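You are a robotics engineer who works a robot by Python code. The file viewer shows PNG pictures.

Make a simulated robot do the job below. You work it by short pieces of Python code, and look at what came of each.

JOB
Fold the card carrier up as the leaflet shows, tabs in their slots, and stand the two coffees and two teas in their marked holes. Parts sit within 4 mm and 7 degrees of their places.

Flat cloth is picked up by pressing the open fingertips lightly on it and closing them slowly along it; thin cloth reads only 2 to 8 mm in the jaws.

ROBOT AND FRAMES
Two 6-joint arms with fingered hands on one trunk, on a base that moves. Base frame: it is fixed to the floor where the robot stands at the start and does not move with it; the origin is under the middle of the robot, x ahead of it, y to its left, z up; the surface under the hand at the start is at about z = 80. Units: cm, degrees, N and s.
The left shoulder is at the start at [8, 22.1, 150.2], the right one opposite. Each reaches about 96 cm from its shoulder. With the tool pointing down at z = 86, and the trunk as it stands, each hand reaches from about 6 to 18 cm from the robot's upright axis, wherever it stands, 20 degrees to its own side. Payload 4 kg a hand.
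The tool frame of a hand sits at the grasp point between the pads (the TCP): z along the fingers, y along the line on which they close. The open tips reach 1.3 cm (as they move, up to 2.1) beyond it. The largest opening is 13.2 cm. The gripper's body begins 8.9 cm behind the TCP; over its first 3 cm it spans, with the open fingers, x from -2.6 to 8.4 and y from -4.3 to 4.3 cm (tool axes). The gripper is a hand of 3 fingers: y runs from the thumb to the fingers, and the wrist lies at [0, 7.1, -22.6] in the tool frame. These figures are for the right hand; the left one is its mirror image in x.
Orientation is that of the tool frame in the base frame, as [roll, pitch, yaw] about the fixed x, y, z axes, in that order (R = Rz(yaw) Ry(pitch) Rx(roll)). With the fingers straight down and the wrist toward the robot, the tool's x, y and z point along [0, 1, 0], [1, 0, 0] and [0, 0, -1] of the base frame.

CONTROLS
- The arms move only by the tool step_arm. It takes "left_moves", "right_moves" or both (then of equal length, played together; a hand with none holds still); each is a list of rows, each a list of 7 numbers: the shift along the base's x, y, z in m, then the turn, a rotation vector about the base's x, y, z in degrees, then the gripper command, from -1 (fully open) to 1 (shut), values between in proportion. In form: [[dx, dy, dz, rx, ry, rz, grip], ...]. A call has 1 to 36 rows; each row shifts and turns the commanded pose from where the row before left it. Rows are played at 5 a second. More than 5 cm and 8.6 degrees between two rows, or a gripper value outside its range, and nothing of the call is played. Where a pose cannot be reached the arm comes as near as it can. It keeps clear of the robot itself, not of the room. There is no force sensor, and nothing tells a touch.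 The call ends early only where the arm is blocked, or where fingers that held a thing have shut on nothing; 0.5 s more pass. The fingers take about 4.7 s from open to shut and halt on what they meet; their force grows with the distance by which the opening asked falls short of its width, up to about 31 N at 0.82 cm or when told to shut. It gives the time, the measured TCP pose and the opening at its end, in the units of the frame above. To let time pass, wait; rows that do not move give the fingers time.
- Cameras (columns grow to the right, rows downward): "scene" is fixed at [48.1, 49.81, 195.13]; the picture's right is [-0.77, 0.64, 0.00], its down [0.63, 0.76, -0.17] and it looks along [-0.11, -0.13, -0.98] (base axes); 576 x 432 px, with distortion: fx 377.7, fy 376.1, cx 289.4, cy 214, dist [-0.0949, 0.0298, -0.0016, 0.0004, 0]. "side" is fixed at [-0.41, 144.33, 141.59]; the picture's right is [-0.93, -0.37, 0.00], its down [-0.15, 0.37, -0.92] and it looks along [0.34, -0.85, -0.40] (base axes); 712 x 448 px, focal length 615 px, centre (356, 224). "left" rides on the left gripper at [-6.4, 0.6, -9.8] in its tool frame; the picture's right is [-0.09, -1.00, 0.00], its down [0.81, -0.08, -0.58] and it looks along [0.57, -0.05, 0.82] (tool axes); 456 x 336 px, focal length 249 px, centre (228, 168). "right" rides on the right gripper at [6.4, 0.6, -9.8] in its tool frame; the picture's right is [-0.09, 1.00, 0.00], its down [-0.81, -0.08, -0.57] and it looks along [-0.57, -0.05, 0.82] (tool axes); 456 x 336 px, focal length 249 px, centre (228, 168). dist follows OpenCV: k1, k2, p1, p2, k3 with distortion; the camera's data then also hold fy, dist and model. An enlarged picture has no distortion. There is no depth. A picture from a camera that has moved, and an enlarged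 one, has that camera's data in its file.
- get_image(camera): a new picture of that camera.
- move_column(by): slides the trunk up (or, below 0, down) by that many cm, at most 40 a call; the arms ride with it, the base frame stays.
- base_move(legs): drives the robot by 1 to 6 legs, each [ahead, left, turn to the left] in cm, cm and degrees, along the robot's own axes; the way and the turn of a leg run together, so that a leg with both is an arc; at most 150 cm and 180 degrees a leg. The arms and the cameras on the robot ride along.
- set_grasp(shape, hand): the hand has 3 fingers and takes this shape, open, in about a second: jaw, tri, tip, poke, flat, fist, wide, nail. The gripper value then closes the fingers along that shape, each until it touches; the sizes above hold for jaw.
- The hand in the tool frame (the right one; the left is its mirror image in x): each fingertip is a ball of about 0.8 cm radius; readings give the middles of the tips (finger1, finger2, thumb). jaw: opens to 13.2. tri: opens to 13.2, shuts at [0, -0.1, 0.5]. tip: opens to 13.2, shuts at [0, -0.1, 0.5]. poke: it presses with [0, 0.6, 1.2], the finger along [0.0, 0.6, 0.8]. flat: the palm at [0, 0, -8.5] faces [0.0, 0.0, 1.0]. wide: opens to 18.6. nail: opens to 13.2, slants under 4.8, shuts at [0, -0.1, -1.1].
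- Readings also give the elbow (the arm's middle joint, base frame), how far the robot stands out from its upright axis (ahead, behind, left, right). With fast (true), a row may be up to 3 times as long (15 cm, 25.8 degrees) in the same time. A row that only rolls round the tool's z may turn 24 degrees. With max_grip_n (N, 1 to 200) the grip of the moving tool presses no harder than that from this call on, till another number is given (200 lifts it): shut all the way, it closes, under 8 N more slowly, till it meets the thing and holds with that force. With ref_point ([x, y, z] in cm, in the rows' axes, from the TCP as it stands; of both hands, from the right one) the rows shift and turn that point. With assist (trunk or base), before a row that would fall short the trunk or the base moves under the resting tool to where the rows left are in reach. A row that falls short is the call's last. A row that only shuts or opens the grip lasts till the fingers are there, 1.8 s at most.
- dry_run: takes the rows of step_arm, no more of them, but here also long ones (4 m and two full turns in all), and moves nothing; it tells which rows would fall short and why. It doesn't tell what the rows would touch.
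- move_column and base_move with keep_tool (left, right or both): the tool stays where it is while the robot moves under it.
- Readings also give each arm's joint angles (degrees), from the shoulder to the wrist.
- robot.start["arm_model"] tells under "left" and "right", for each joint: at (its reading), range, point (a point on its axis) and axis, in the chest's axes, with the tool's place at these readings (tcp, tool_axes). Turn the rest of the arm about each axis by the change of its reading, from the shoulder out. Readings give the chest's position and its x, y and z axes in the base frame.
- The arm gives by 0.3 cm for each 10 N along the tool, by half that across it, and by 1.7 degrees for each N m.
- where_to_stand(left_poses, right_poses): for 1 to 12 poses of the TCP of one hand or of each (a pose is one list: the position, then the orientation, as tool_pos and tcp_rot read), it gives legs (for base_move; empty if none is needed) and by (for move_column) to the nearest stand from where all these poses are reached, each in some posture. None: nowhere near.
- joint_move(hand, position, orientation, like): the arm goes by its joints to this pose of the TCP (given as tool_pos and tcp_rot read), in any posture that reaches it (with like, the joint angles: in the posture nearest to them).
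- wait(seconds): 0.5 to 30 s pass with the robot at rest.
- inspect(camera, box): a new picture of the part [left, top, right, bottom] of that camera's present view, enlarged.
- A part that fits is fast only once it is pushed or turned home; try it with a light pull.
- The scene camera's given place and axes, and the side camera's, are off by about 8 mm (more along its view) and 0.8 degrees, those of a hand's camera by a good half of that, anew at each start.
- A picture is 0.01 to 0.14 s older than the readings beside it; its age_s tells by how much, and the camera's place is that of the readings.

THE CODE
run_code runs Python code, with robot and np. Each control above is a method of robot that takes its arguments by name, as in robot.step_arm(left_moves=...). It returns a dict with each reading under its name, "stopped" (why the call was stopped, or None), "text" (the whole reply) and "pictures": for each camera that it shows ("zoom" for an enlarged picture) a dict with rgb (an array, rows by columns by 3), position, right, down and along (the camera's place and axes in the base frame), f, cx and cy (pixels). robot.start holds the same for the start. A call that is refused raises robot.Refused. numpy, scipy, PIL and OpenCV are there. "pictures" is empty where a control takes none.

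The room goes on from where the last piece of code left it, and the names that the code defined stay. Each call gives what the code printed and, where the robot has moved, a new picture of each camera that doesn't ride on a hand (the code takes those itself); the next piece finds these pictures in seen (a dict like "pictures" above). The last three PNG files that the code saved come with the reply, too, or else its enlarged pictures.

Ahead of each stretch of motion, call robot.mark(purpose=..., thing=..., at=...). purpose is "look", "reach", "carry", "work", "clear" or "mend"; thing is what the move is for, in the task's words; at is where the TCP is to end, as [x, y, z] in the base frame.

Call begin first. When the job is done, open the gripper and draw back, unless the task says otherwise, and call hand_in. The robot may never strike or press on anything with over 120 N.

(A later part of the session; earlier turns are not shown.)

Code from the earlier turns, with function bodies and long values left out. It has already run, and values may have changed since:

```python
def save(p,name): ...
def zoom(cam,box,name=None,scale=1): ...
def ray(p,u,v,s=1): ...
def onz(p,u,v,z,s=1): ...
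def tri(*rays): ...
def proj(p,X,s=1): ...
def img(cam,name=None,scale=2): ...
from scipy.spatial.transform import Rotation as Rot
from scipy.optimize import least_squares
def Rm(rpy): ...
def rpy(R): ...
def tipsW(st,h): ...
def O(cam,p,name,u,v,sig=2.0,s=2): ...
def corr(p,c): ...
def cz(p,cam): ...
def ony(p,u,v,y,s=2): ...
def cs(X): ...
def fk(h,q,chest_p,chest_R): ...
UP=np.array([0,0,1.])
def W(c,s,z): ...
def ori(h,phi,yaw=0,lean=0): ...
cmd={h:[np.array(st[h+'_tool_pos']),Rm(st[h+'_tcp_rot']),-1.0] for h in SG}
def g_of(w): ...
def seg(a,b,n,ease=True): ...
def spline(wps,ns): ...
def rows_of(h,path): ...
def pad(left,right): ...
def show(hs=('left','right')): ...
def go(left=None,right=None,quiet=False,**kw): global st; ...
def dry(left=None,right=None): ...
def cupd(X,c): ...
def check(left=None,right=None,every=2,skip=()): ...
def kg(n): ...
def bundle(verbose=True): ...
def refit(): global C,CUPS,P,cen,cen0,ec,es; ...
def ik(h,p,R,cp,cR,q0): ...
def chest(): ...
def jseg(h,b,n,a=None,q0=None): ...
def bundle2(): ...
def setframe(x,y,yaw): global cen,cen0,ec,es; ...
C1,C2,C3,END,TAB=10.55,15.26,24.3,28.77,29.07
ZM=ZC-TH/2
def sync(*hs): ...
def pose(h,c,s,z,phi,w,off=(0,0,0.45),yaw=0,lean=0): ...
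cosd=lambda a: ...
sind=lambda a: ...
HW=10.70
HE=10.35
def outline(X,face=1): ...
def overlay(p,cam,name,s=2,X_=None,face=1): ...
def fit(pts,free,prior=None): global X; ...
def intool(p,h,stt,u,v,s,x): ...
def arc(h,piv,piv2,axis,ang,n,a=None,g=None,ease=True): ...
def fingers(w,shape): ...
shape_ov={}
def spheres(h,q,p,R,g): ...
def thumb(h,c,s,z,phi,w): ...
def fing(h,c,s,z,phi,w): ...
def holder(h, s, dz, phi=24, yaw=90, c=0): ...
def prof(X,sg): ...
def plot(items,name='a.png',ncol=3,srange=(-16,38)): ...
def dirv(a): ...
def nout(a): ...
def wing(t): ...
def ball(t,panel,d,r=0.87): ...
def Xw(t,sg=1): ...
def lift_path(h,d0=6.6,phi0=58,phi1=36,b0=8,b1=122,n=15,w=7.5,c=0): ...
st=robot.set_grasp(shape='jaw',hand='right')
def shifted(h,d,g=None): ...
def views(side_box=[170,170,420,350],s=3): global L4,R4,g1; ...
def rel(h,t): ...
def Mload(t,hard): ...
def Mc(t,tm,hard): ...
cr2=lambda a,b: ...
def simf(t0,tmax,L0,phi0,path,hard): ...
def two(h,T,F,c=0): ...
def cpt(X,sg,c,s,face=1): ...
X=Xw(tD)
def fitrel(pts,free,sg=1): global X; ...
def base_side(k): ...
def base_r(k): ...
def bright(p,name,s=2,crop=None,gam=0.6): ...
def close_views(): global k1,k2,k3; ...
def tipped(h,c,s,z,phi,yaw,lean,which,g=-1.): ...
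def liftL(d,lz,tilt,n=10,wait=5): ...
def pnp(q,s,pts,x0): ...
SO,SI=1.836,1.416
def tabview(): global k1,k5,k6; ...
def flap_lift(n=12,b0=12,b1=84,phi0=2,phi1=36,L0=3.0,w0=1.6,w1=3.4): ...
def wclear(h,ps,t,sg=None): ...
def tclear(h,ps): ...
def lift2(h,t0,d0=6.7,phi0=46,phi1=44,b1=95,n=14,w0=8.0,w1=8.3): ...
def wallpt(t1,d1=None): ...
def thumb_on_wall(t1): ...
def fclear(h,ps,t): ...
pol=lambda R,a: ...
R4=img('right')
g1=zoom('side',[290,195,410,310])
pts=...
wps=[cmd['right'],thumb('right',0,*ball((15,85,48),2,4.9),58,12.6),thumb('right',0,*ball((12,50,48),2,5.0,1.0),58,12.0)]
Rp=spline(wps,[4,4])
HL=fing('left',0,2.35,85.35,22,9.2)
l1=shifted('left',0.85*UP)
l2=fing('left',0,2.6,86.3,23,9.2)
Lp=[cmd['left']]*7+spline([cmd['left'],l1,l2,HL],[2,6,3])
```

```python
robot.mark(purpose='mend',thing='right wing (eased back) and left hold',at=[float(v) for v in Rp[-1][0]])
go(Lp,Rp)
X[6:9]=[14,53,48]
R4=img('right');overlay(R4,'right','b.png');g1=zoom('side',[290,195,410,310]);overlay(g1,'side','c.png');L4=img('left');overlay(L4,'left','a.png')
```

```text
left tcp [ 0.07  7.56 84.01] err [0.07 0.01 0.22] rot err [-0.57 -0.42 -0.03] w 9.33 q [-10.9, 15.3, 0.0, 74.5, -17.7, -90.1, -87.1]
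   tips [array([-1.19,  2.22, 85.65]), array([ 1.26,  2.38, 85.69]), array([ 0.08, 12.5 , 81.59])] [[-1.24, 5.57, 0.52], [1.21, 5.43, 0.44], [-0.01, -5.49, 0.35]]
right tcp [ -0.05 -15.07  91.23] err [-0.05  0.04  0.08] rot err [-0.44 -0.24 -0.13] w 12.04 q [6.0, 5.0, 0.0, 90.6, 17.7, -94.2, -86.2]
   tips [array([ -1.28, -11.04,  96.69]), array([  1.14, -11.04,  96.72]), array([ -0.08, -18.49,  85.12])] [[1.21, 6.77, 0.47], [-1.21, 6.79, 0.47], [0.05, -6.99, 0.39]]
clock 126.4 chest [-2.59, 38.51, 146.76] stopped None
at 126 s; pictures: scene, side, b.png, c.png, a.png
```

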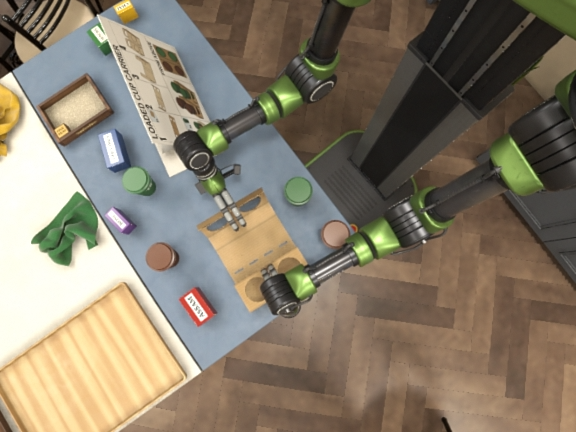

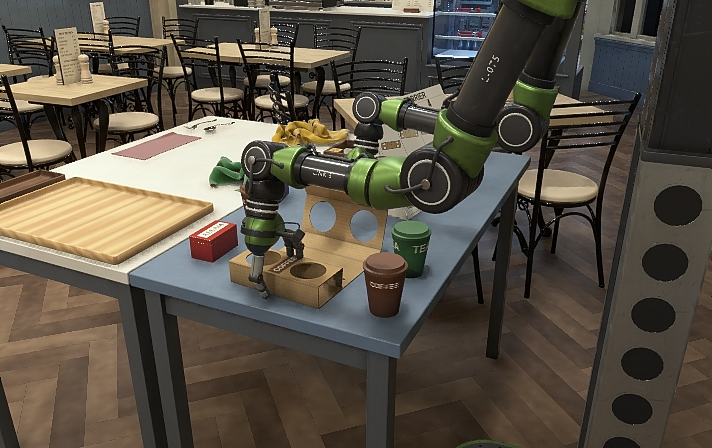

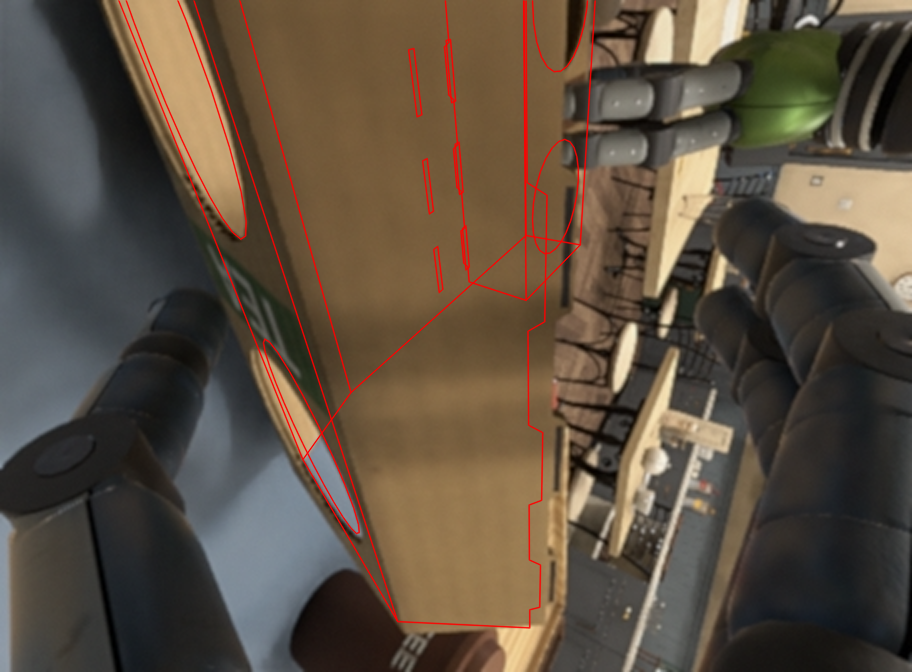

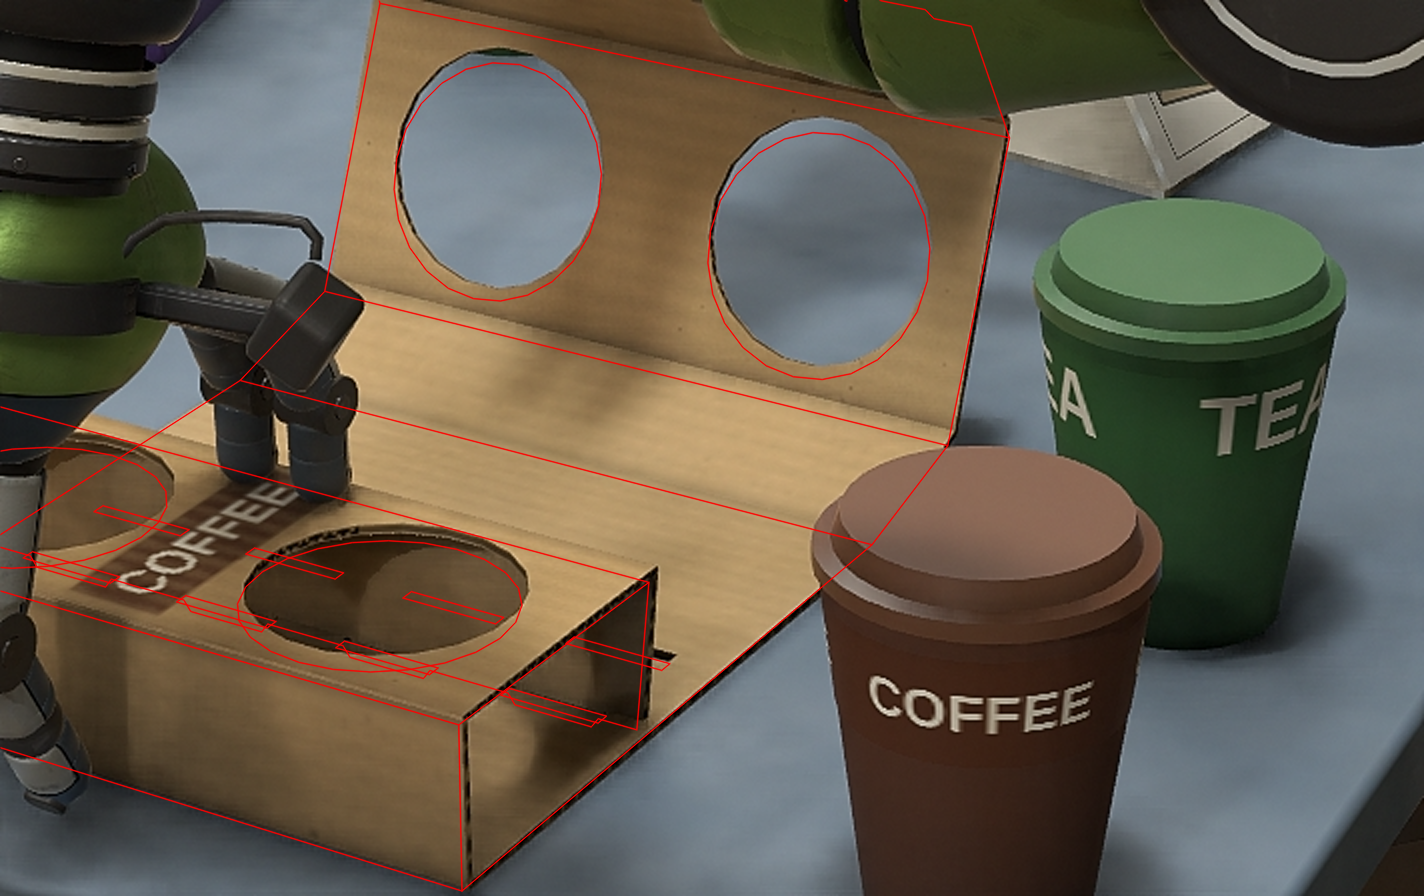

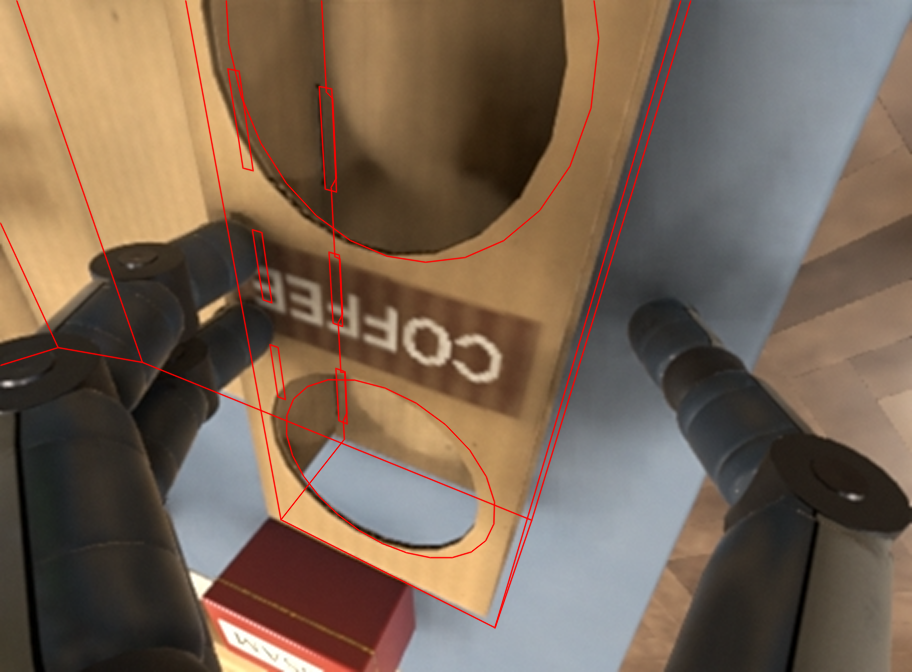

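```python
g2=zoom('side',[320,185,410,310]);bright(g2,'a.png');bright(R4,'b.png');bright(L4,'c.png')
```

```text
at 126 s; pictures: a.png, b.png, c.png
```

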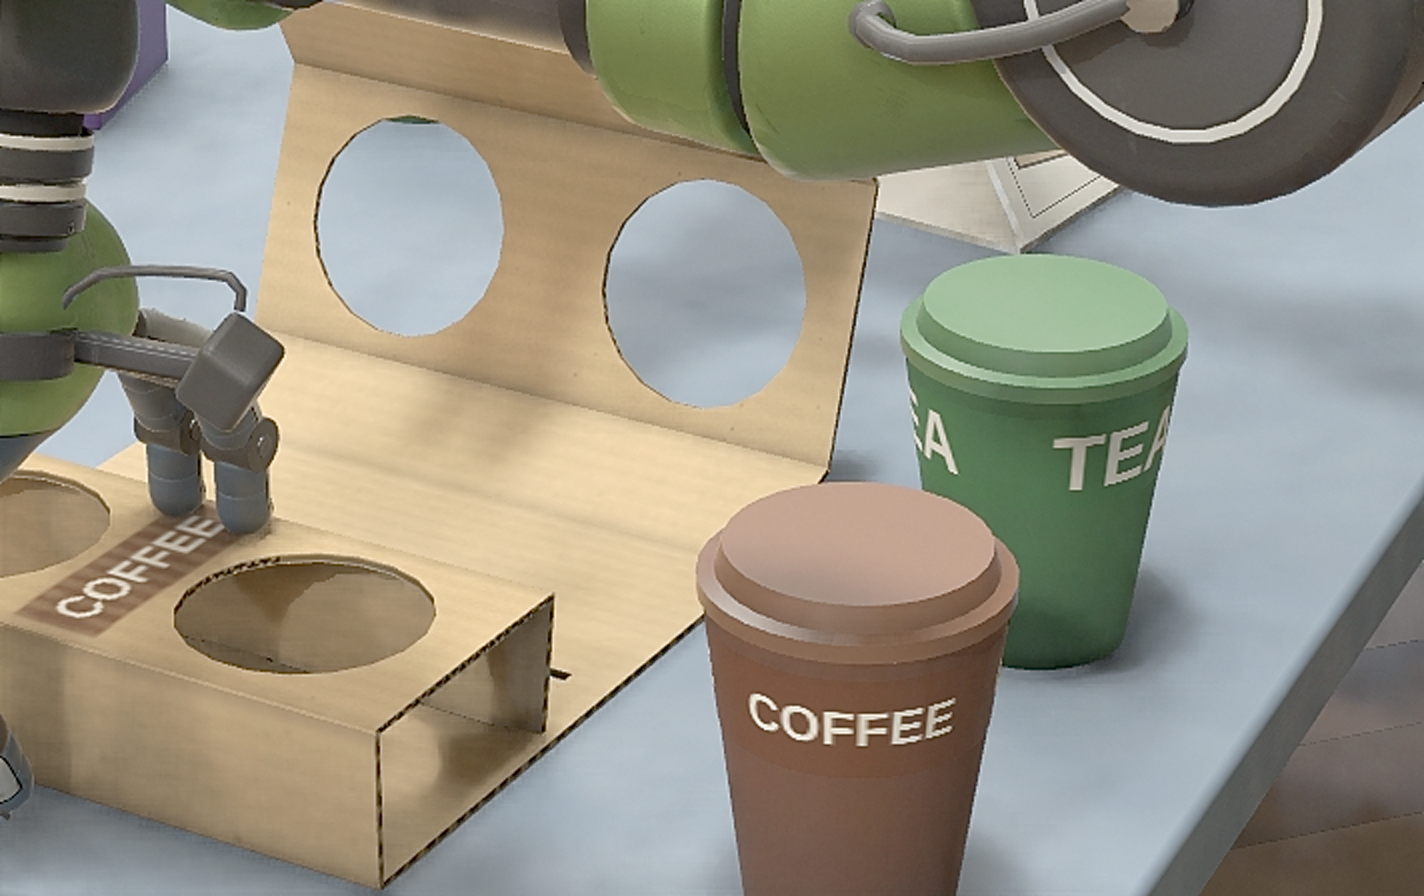

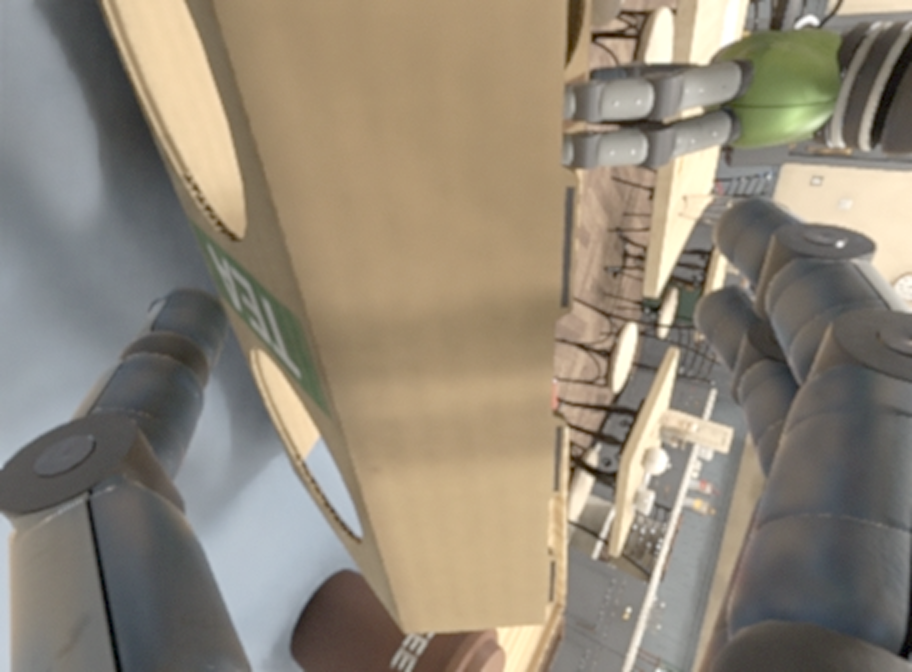

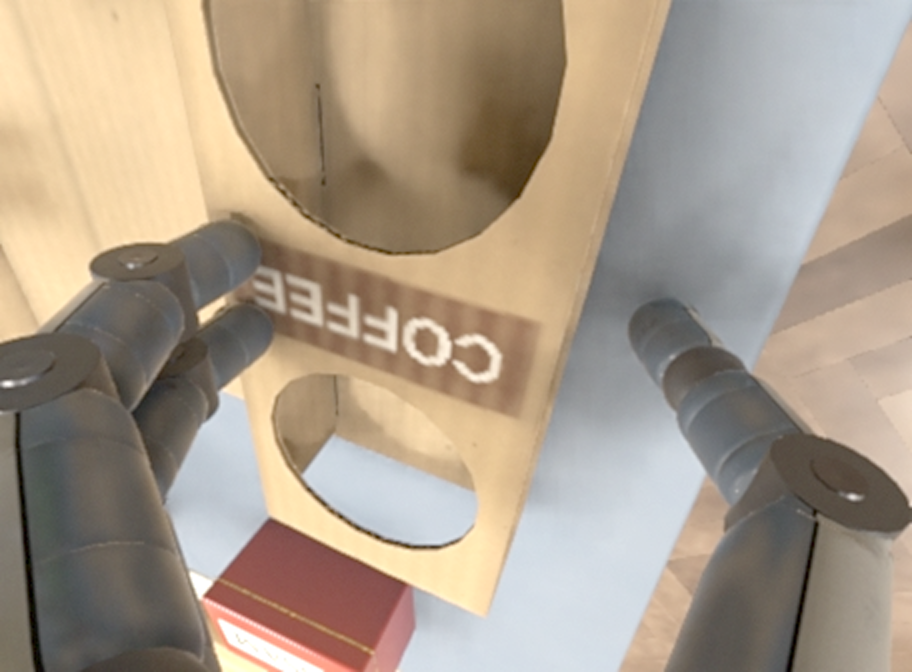

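```python
pts=[(g2,'side',2,(295,62),(-1,HW,C3,1)),(g2,'side',2,(828,471),(-1,-HW,C2,0)),(g2,'side',2,(877,186),(-1,-HW,C3,0)),(g2,'side',2,(383,884),(1,-HW,C1,0)),(g2,'side',2,(380,733),(1,-HW,C2,0)),(g2,'side',2,(552,598),(1,-HW,C3,0)),(g2,'side',2,(572,674),(-1,-9.29,SO,1)),
(R4,'right',2,(403,634),(-1,HW,C3,-1)),(R4,'right',2,(546,625),(-1,HE,END,-1)),(R4,'right',2,(557,318),(-1,-1.22,END,-1)),(R4,'right',2,(553,416),(-1,1.22,END,-1)),
(L4,'left',2,(487,617),(1,HW,C2,-1)),(L4,'left',2,(269,519),(1,HW,C3,-1))]
fitrel(pts,[0,1,2,6,7,8],-1);print(cs(np.r_[X[:2],0]));setframe(*X[:3]);t0=tuple(X[6:9]);rel('right',t0)
print(cs(cmd['right'][0]+cmd['right'][1]@np.array([0,-6.87,.42])))
```

```text
X [50.93 41.36 -8.31 89.08 91.7  88.66 17.52 53.36 51.2 ] off [-0.07 -0.04  0.05  0.27  0.07 -0.12 -0.2  -0.04  0.22] res [0.02 0.04 0.02 0.05 0.06 0.07 0.04 0.02 0.01 0.02 0.   0.08 0.08]
c2 [ -0.01 -15.65  81.6 ] c3 [ -0.01 -18.61  90.14] tab tip [ -0.01 -16.08  94.18]
[ 0.   -0.61  0.  ]
f1 [10.43 96.69] [(4.86, -15.78), (12.75, -9.3), (9.57, -2.94)]
f2 [10.43 96.72] [(4.86, -15.81), (12.77, -9.31), (9.6, -2.93)]
th [17.88 85.12] [(8.47, -2.5), (4.26, 1.53), (-4.19, -2.77)]
wing  [[10.55, 80.18], [15.04, 81.6], [18.0, 90.14], [15.47, 94.18]]
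[  0.01 -17.78  85.1 ]
at 126 s; pictures: none, as the robot has not moved
```

```python
print(shape_ov,st['right_shape'])
for w in (13.2,15,16,18.6):
    print(w,[np.round(a,2).tolist() for a in fingers(w,'jaw')])
print([k for k in st.keys()])
```

```text
{} jaw
13.2 [[[5.65, -4.9], [6.8, -1.8], [7.4, 0.5]], [[-6.0, -4.7], [-7.2, -1.4], [-7.5, 0.45]]]
15 [[[5.65, -4.9], [6.8, -1.8], [7.4, 0.5]], [[-6.0, -4.7], [-7.2, -1.4], [-7.5, 0.45]]]
16 [[[5.65, -4.9], [6.8, -1.8], [7.4, 0.5]], [[-6.0, -4.7], [-7.2, -1.4], [-7.5, 0.45]]]
18.6 [[[5.65, -4.9], [6.8, -1.8], [7.4, 0.5]], [[-6.0, -4.7], [-7.2, -1.4], [-7.5, 0.45]]]
['stopped', 'text', 'clock', 'left_tool_pos', 'left_tcp_rot', 'left_gripper_width', 'left_shape', 'left_fingertips', 'left_joint angles', 'left_elbow', 'right_tool_pos', 'right_tcp_rot', 'right_gripper_width', 'right_shape', 'right_fingertips', 'right_joint angles', 'right_elbow', "left joints allow a turn about the tool's z of", "right joints allow a turn about the tool's z of", 'trunk travel left (down, up)', 'robot x, y, heading', 'stands out', 'chest position', 'chest axes', 'pictures']
at 126 s; pictures: none, as the robot has not moved
```

```python
robot.mark(purpose='reach',thing='right wall, thumb under its edge',at=[float(v) for v in W(0,-11,90.3)])
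st=robot.set_grasp(shape='wide',hand='right');cmd['right'][2]=-1.0;show(('right',))
R4=img('right');overlay(R4,'right','b.png')
```

```text
right tcp [ -0.04 -14.48  91.24] err [-0.05  0.02  0.09] rot err [-0.45 -0.34 -0.23] w 18.48 q [6.0, 5.0, 0.0, 90.6, 17.7, -94.2, -86.2]
   tips [array([ -1.29,  -9.99, 100.13]), array([  1.09, -10.08, 100.26]), array([ -0.05, -21.19,  83.36])] [[1.2, 9.92, -0.98], [-1.18, 9.97, -1.11], [0.04, -10.25, -1.44]]
clock 127.3 chest [-2.59, 38.49, 146.75] stopped None
at 127 s; pictures: scene, side, b.png
```

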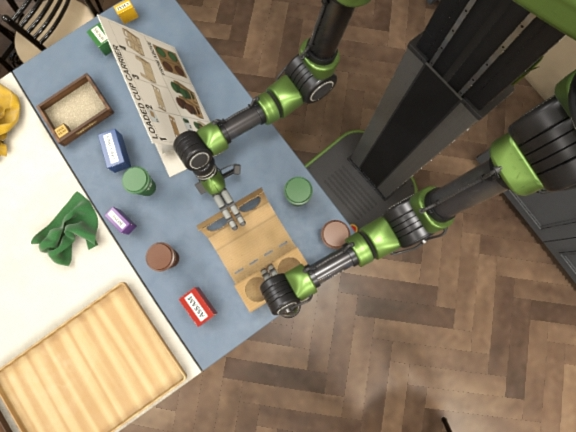

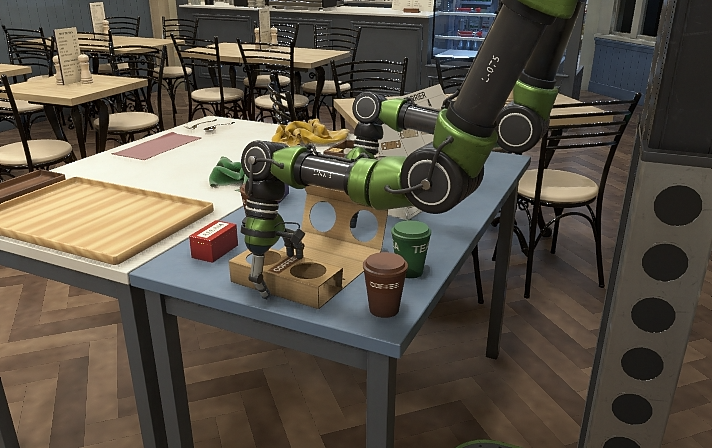

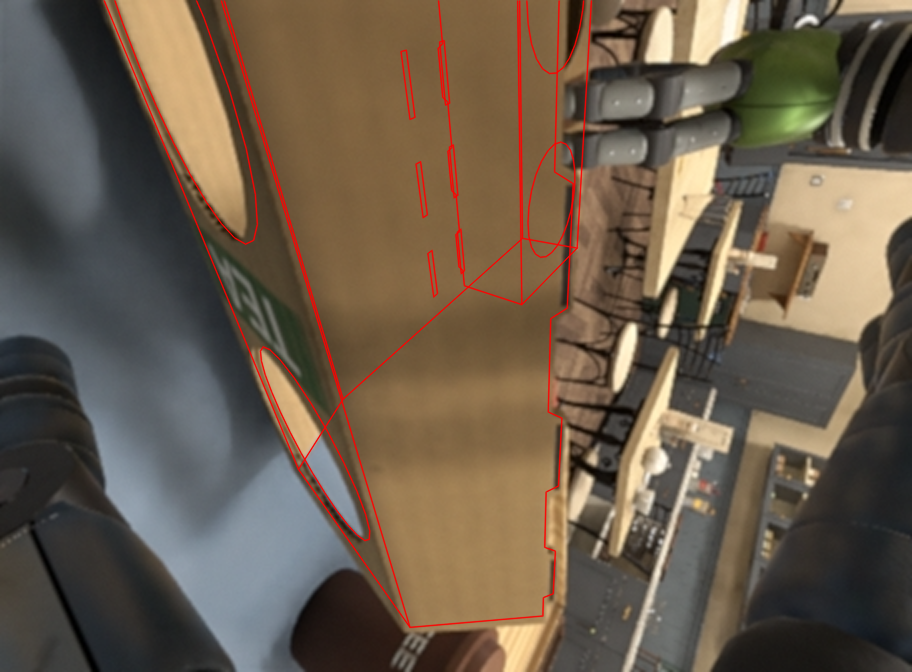

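```python
_fingers0=fingers
def rot2(A,b,ang):
    c,s=cosd(ang),sind(ang);return (np.array(A)-b)@np.array([[c,-s],[s,c]])+b
def fingers(w,shape):
    if shape!='wide': return _fingers0(w,shape)
    w=w*18.6/13.2
    if w<=13.2: return _fingers0(w,'jaw')
    F,T=_fingers0(13.2,'jaw');u=(w-13.2)/5.4
    return rot2(F,np.array([2.6,-9.5]),15.5*u),rot2(T,np.array([-2.8,-9.5]),-17.3*u)
print(fingers(13.2,'wide'))
thw=lambda s,z,phi:[*pose('right',0,s,z,phi,13.2,off=(0,-10.25,-1.4))[:2],-1.0]
wps=[cmd['right'],thw(17.6,81.15,70),thw(15.8,80.84,72),thw(*pol(4.8,9.0),72),thw(*pol(4.35,15),72)]
Rp=spline(wps,[5,3,2,2])
for p in Rp: print(cs(p[0]+p[1]@np.array([0,-10.25,-1.4])),wclear('right',p,t0),fclear('right',p,t0),tclear('right',p))
check(None,Rp,1);dry(None,Rp)
plot([(Xw(t0,-1),{'right':Rp[i],'left':cmd['left']}) for i in (0,7,11)],srange=(-38,16))
```

```text
(array([[ 6.77, -5.88],
       [ 8.7 , -3.2 ],
       [ 9.9 , -1.15]]), array([[ -7.28,  -5.87],
       [ -9.41,  -3.07],
       [-10.25,  -1.4 ]]))
[  0.01 -20.66  82.86] (np.float64(3.98), 'dist', 2, np.float64(0.34)) 4.3 1.99
[  0.01 -20.02  82.41] (np.float64(3.52), 'dist', 2, np.float64(0.27)) 4.1 1.54
[  0.   -19.25  81.94] (np.float64(2.95), 'dist', 2, np.float64(0.19)) 3.7 1.07
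[  0.   -18.42  81.49] (np.float64(2.31), 'dist', 2, np.float64(0.11)) 3.3 0.63
[  0.   -17.6   81.15] (np.float64(1.65), 'dist', 2, np.float64(0.05)) 2.9 0.28
[ -0.   -17.    81.02] (np.float64(1.12), 'dist', 2, np.float64(0.01)) 2.6 0.16
[ -0.   -16.35  80.91] (np.float64(0.56), 'dist', 2, np.float64(0.0)) 2.3 0.05
[ -0.   -15.8   80.84] (np.float64(0.16), 'dist', 2, np.float64(0.0)) 2.1 -0.03
[ -0.   -15.53  80.87] (np.float64(-0.04), 'dist', 1, np.float64(1.0)) 1.9 0.0
[ -0.   -15.29  80.93] (np.float64(-0.2), 'dist', 2, np.float64(0.0)) 1.8 0.06
[ -0.   -14.96  81.14] (np.float64(-0.57), 'dist', 2, np.float64(0.01)) 1.8 0.27
[  0.   -14.75  81.31] (np.float64(-0.81), 'dist', 2, np.float64(0.02)) 1.7 0.44
{'left ik': (-0.0, 11), 'left leaflet': (40.1, (11, 'dist')), 'left cups': (11.0, (11, 'cam', 'cofNear')), 'right ik': (-0.0, 11), 'right leaflet': (3.5, (4, 'wrist')), 'right cups': (10.2, (11, 'cam', 'teaNear')), 'arms': (13.1, (11, 'wrist', 'dist'))}
{'left': array([-11.,  15.,   0.,  74., -18., -90., -87.]), 'right': array([  6.,   6.,   0.,  82.,  32., -87., -89.])}
right 12 max step 0.5498849704683184 2.4000109649202606
every row is in reach
right fingertips at the last pose, as now bent (base frame): [[48.5, 33.6, 100.5], [50.9, 33.1, 100.5], [48.8, 26.7, 81.4]]
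at 127 s; pictures: scene, side, a.png
```

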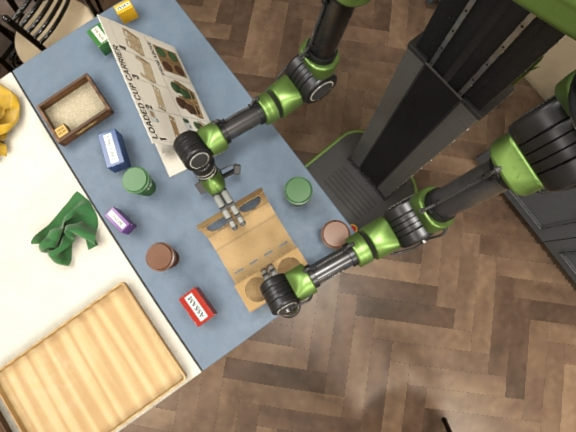

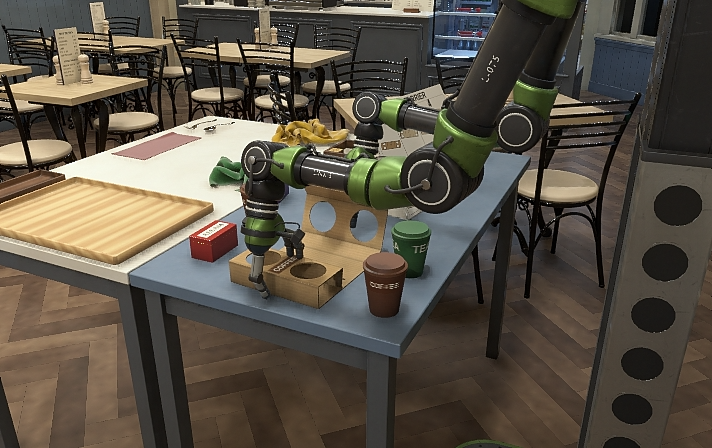

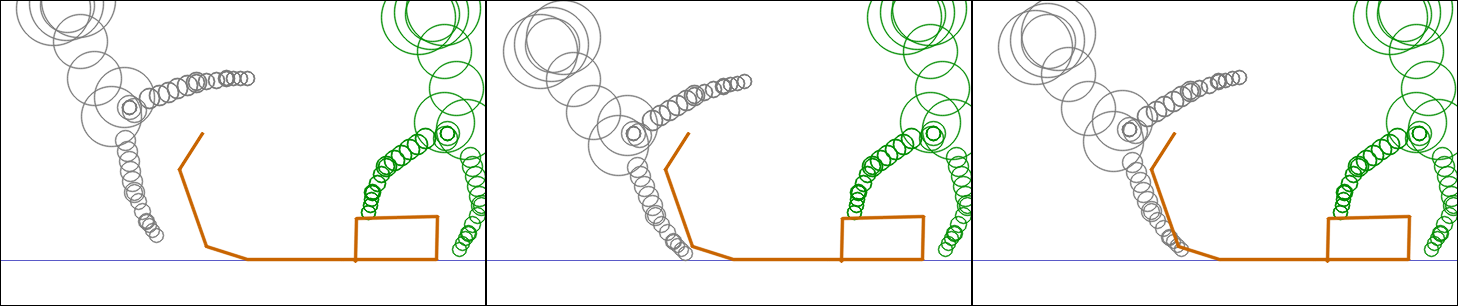

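```python
def Tw(t1):
    sl=0.15*np.clip((t1-17.5)/10,0,1)+0.55*np.clip((t1-38)/30,0,1)
    return wing((t1,0,0))[1]+np.array([0.58,-0.74])-sl*dirv(t1)
A=spline([cmd['right'],thw(17.6,81.1,70),thw(*Tw(17.5),72)],[5,4])
B=[thw(*Tw(t),72) for t in (20,24,29,35,41,46,50)]
robot.mark(purpose='reach',thing='right wall, thumb under its edge',at=[float(v) for v in A[-1][0]])
go(None,A,quiet=True);print([cs(t) for t in tipsW(st,'right')])
robot.mark(purpose='work',thing='right wall, folded up',at=[float(v) for v in B[-1][0]])
go(None,B);show(('left',))
X[6:9]=[45,54,51]
R4=img('right');overlay(R4,'right','b.png');g1=zoom('side',[290,195,410,310]);overlay(g1,'side','c.png');bright(g1,'a.png')
```

```text
[array([ -1.47,  -8.98, 100.47]), array([  0.99,  -8.89, 100.26]), array([  0.  , -15.73,  81.09])]
right tcp [-0.08 -9.7  91.9 ] err [-0.11 -0.26 -0.18] rot err [-1.34 -0.21  0.01] w 18.53 q [4.5, 5.5, 0.0, 84.7, 30.6, -88.0, -87.0]
   tips [array([ -1.41,  -7.51, 102.03]), array([  1.05,  -7.43, 101.82]), array([  0.06, -14.58,  82.74])] [[1.26, 10.29, -1.29], [-1.2, 10.1, -1.14], [-0.07, -10.26, -1.58]]
clock 131.5 chest [-2.71, 38.41, 146.7] stopped None
left tcp [ 0.06  8.17 84.24] err [0.07 0.01 0.45] rot err [-1.06 -0.35 -0.03] w 9.1 q [-10.4, 15.4, 0.0, 74.7, -17.0, -90.3, -87.7]
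   tips [array([-1.2 ,  3.02, 85.8 ]), array([ 1.23,  3.11, 85.86]), array([ 0.07, 13.09, 81.77])] [[-1.25, 5.36, 0.57], [1.18, 5.29, 0.5], [-0.01, -5.49, 0.35]]
clock 131.5 chest [-2.71, 38.41, 146.7] stopped None
at 132 s; pictures: scene, side, b.png, c.png, a.png
```

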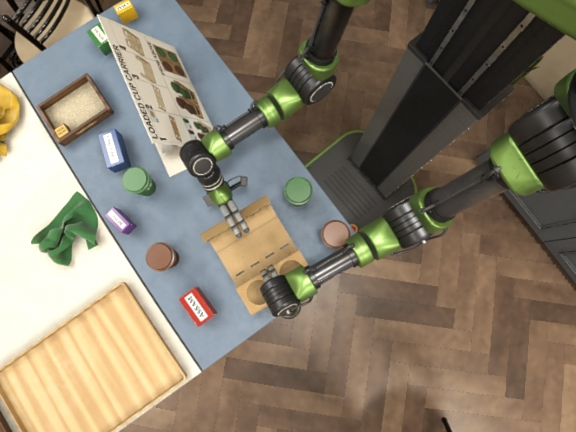

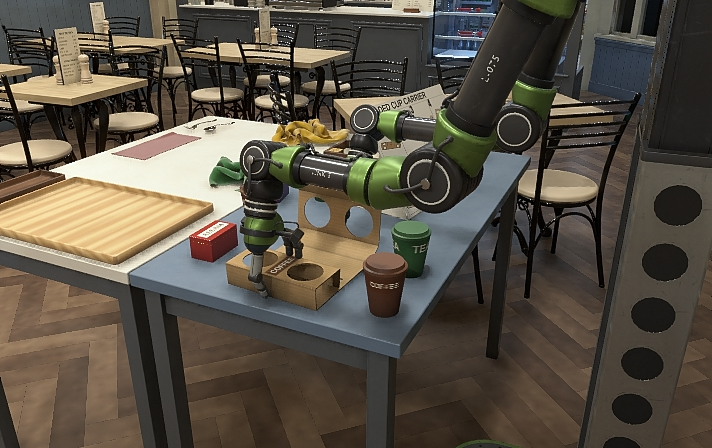

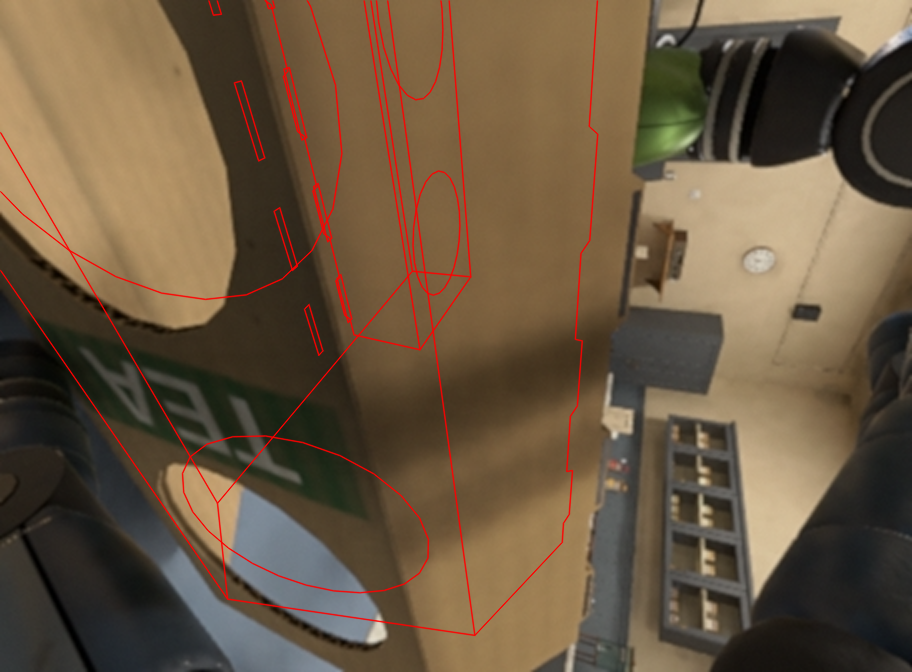

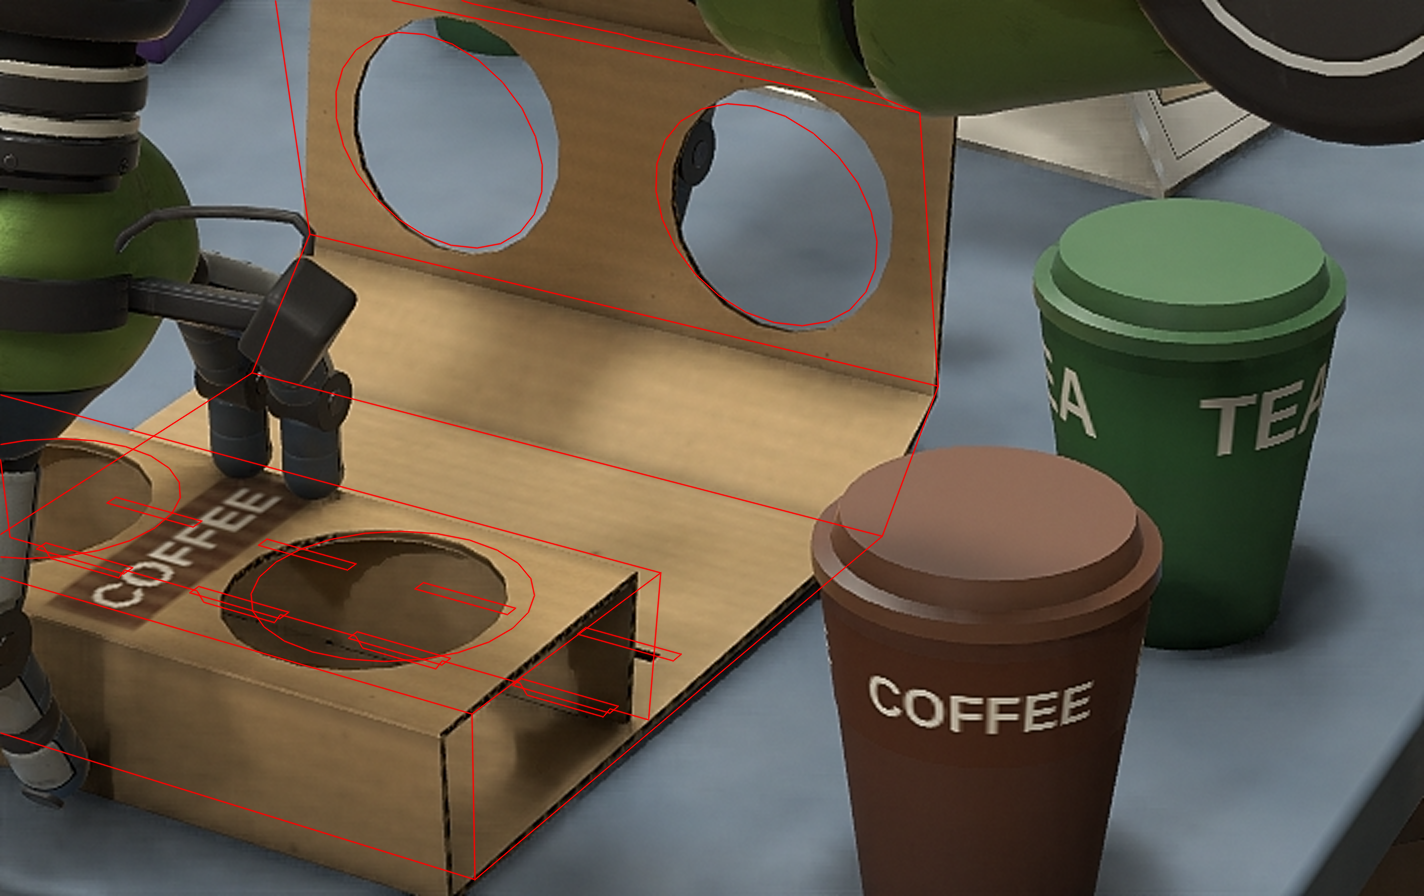

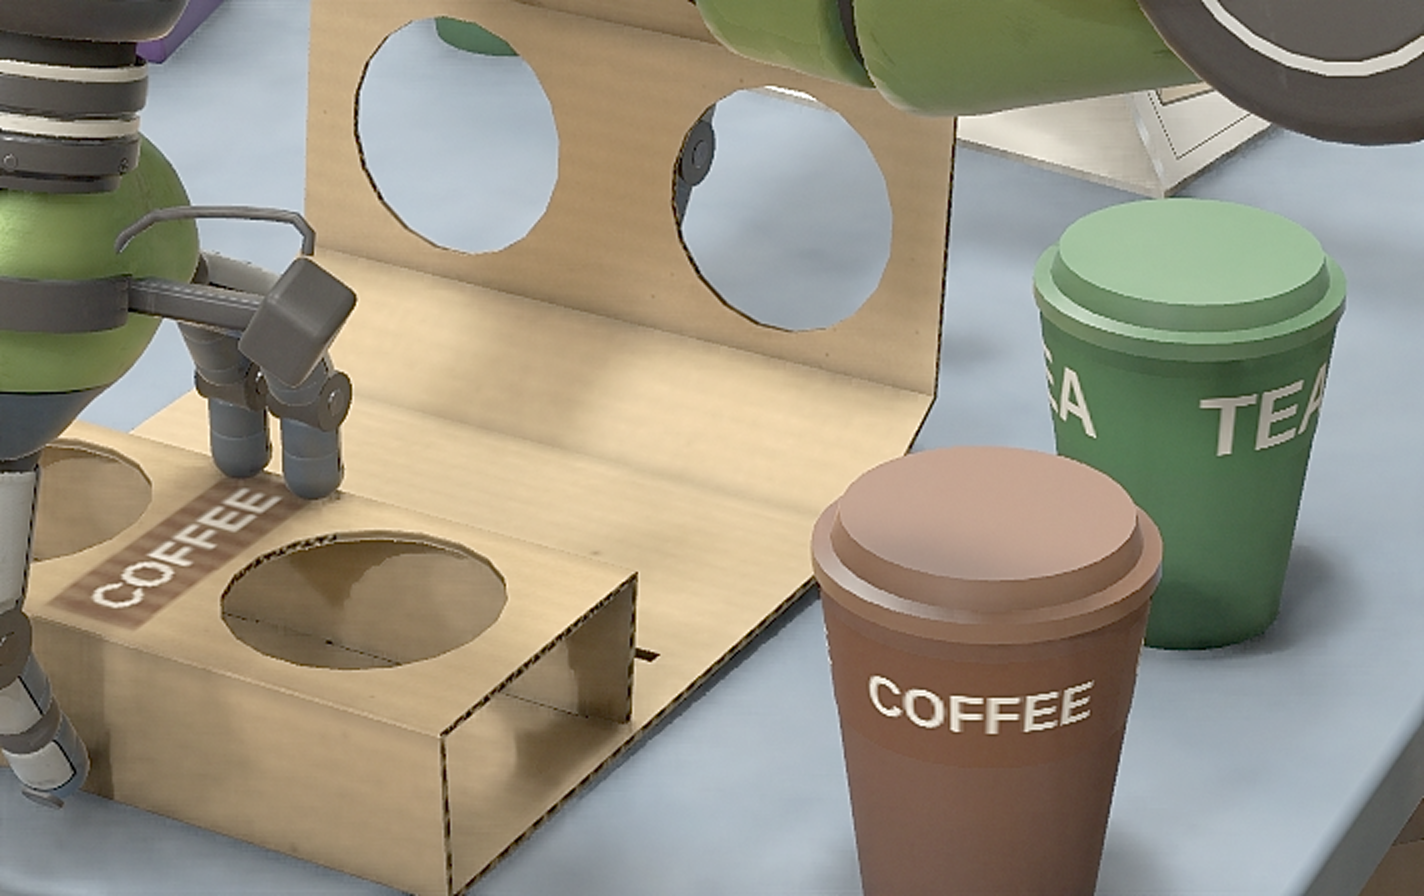

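```python
def cpt_t(X,tilt,*m):
    p=cpt(X,*m);o=cpt(X,1,0,C1,0);a=np.radians(X[2]);e=np.array([np.cos(a),np.sin(a),0])
    return o+Rot.from_rotvec(-e*np.radians(tilt)).apply(p-o)
def fit_t(pts,free):
    global X,TILT
    free=list(free);qs={id(p):cz(p,cam) for p,cam,*_ in pts};ids=list(qs);n=len(free)
    def res(x):
        Y=X.copy();Y[free]=x[:n];r=[]
        for p,cam,s,uv,m in pts:
            o,d=ray(qs[id(p)],*uv,s);k=n+1+3*ids.index(id(p));r+=list(np.cross(cpt_t(Y,x[n],*m)-o-x[k:k+3],d))
        return np.r_[r,(x[:n]-X[free])*0.0005,x[n+1:]*1.0]
    sol=least_squares(res,np.r_[X[free],0,np.zeros(3*len(ids))]);X=X.copy();X[free]=sol.x[:n];TILT=sol.x[n]
    print('X',X,'tilt',TILT,'off',sol.x[n+1:],'res',np.linalg.norm(sol.fun[:3*len(pts)].reshape(-1,3),axis=1))
    print('origin',cs(np.r_[X[:2],0]),{k:cs(cpt_t(X,TILT,sg,0,s,0)) for k,sg,s in (('c1',-1,C1),('c2',-1,C2),('c3',-1,C3),('tip',-1,TAB),('Lc3',1,C3),('Lc1',1,C1))})
L4=img('left');bright(L4,'b.png');h1=zoom('scene',[170,160,330,320]);bright(h1,'c.png');k5=zoom('left',[110,10,230,110]);bright(k5,'a.png')
pts=[(g1,'side',2,(934,397),(-1,-HW,C2,0)),(g1,'side',2,(443,738),(1,-HW,C2,0)),(g1,'side',2,(635,576),(1,-HW,C3,0)),(g1,'side',2,(660,653),(-1,-9.29,SO,1)),(g1,'side',2,(628,722),(1,-HE,END,0)),(g1,'side',2,(457,135),(-1,5.49,19.8,1)),(g1,'side',2,(782,208),(-1,-5.49,19.8,1)),(g1,'side',2,(364,600),(1,-5.49,19.8,-1))]
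fit_t(pts,[0,1,2,6,7])
```

```text
X [51.1  42.4  -8.16 89.08 91.7  88.66 25.54 53.95 51.  ] tilt 2.3877344460335403 off [-0. -0.  0.] res [0.02 0.03 0.02 0.   0.03 0.02 0.01 0.02]
origin [0.02 1.06 0.  ] {'c1': array([ 0.04, -9.48, 81.06]), 'c2': array([  0.05, -13.64,  83.27]), 'c3': array([  0.06, -14.91,  92.21]), 'tip': array([  0.05, -11.67,  95.71]), 'Lc3': array([ 0.01,  2.84, 85.14]), 'Lc1': array([-0.01, 11.61, 80.18])}
at 132 s; pictures: b.png, c.png, a.png
```

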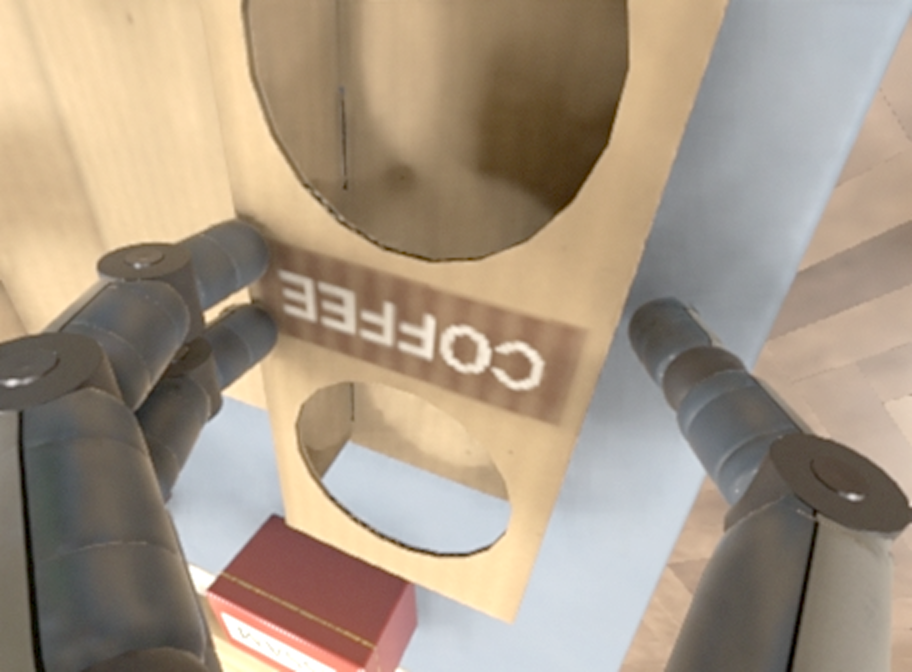

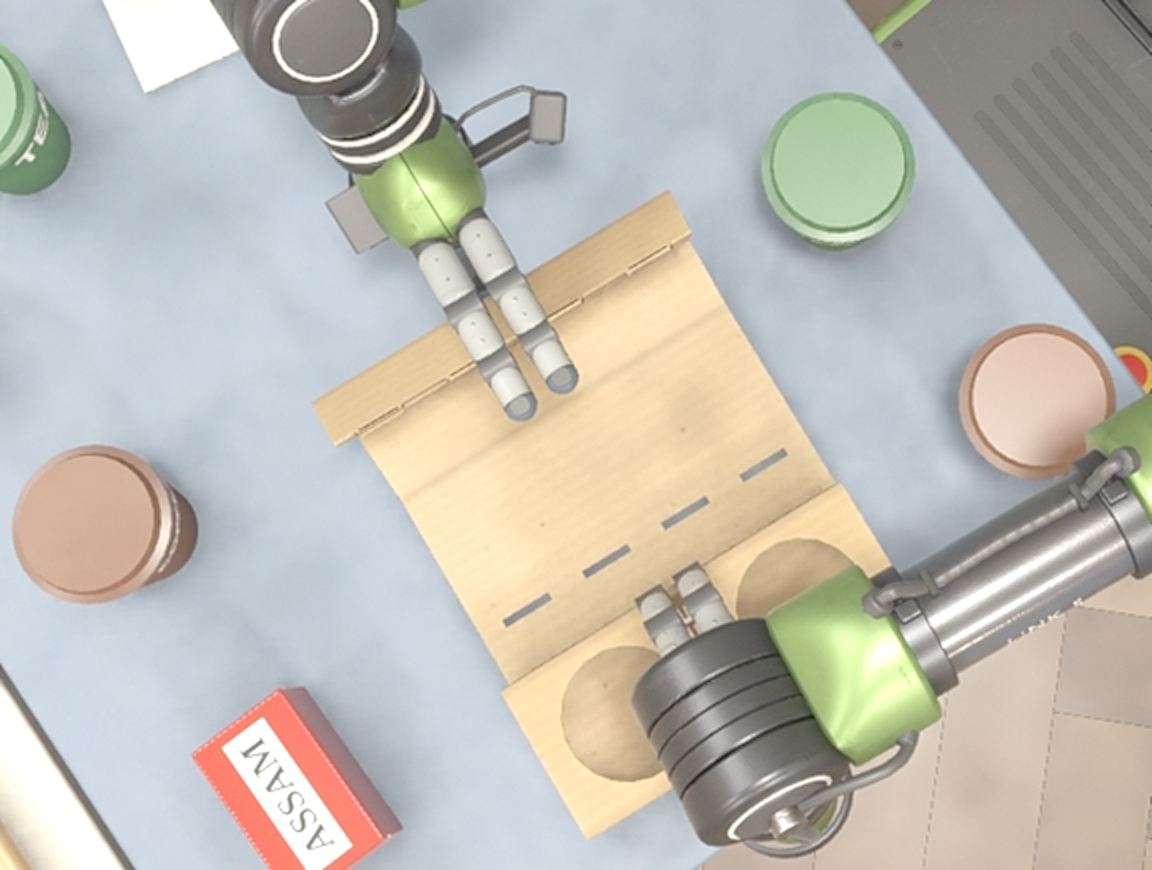

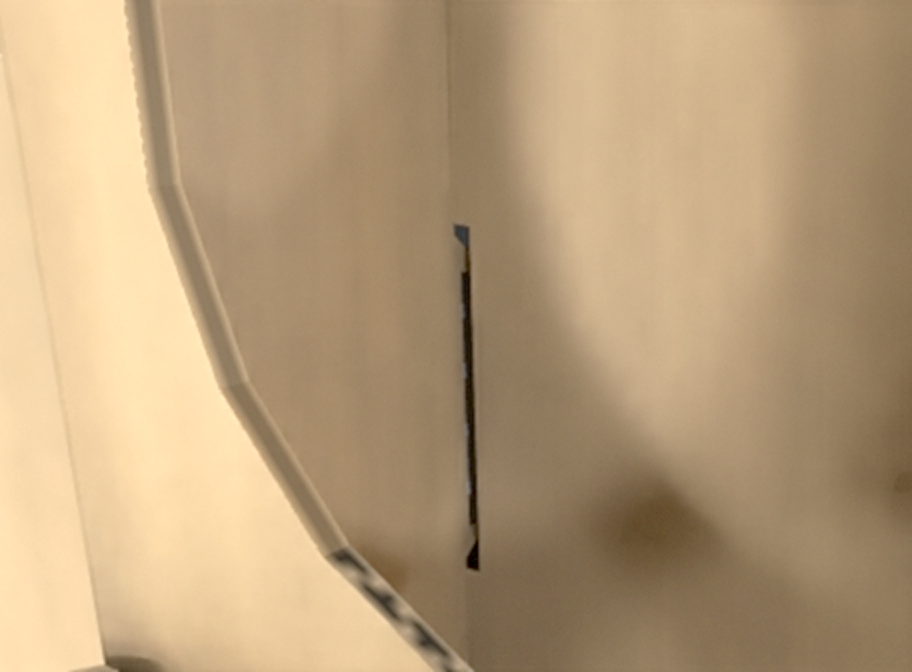

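```python
Rp=[thw(14.4,82.35,73),thw(14.7,81.6,74),thw(14.75,81.05,75),thw(14.68,80.86,76)]
l1=shifted('left',0.85*UP);l2=fing('left',0,4.3,86.1,26.3,8.1)
Lp=[cmd['left']]*4+spline([cmd['left'],l1,l2],[2,3])
for p in Lp[3:]: print(cs(p[0]+p[1]@np.array([0,.8+(1-p[2])*3.3,.5])),cs(p[0]+p[1]@np.array([0,-.87-(1-p[2])*3.3,.42])))
check(Lp,Rp,1)
robot.mark(purpose='mend',thing='hold on the carrier',at=[float(v) for v in l2[0]])
go(Lp,Rp)
X[6:9]=[20,54,51]
L4=img('left');overlay(L4,'left','b.png');g1=zoom('side',[290,195,410,310]);overlay(g1,'side','c.png');bright(g1,'a.png')
```

```text
[-0.    2.96 85.35] [-0.01 13.07 81.35]
[-0.    2.96 85.77] [-0.01 13.07 81.78]
[-0.    2.96 86.2 ] [-0.01 13.07 82.2 ]
[-0.    3.35 86.19] [-0.01 13.02 82.09]
[-0.    3.91 86.12] [-0.   13.14 81.93]
[-0.   4.3 86.1] [ 0.   13.09 81.84]
{'left ik': (-0.0, 8), 'left leaflet': (40.1, (5, 'dist')), 'left cups': (11.0, (3, 'cam', 'cofNear')), 'right ik': (-0.0, 8), 'right leaflet': (3.2, (3, 'wrist')), 'right cups': (10.4, (8, 'cam', 'teaNear')), 'arms': (12.7, (0, 'wrist', 'dist'))}
{'left': array([ -8.,  16.,   0.,  75., -14., -90., -90.]), 'right': array([  8.,   6.,   0.,  78.,  36., -86., -93.])}
left tcp [-0.    8.71 84.37] err [-0.03 -0.16 -0.03] rot err [ 0.07 -0.21  0.11] w 8.17 q [-8.3, 15.4, 0.0, 74.7, -13.8, -89.9, -89.8]
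   tips [array([-1.16,  4.15, 85.96]), array([ 1.14,  4.16, 86.04]), array([ 0.03, 13.02, 81.79])] [[-1.16, 4.79, 0.58], [1.14, 4.82, 0.52], [0.03, -5.01, 0.41]]
right tcp [ -0.06 -10.76  90.61] err [-0.05  0.09  0.14] rot err [-0.42 -0.14  0.11] w 18.53 q [7.6, 6.2, 0.0, 78.8, 35.7, -85.4, -92.6]
   tips [array([ -1.36,  -9.46, 100.89]), array([  1.1 ,  -9.35, 100.68]), array([  0.01, -14.64,  81.16])] [[1.26, 10.29, -1.29], [-1.2, 10.1, -1.14], [-0.03, -10.12, -1.4]]
clock 134.1 chest [-2.6, 38.44, 146.78] stopped None
at 134 s; pictures: scene, side, b.png, c.png, a.png
```

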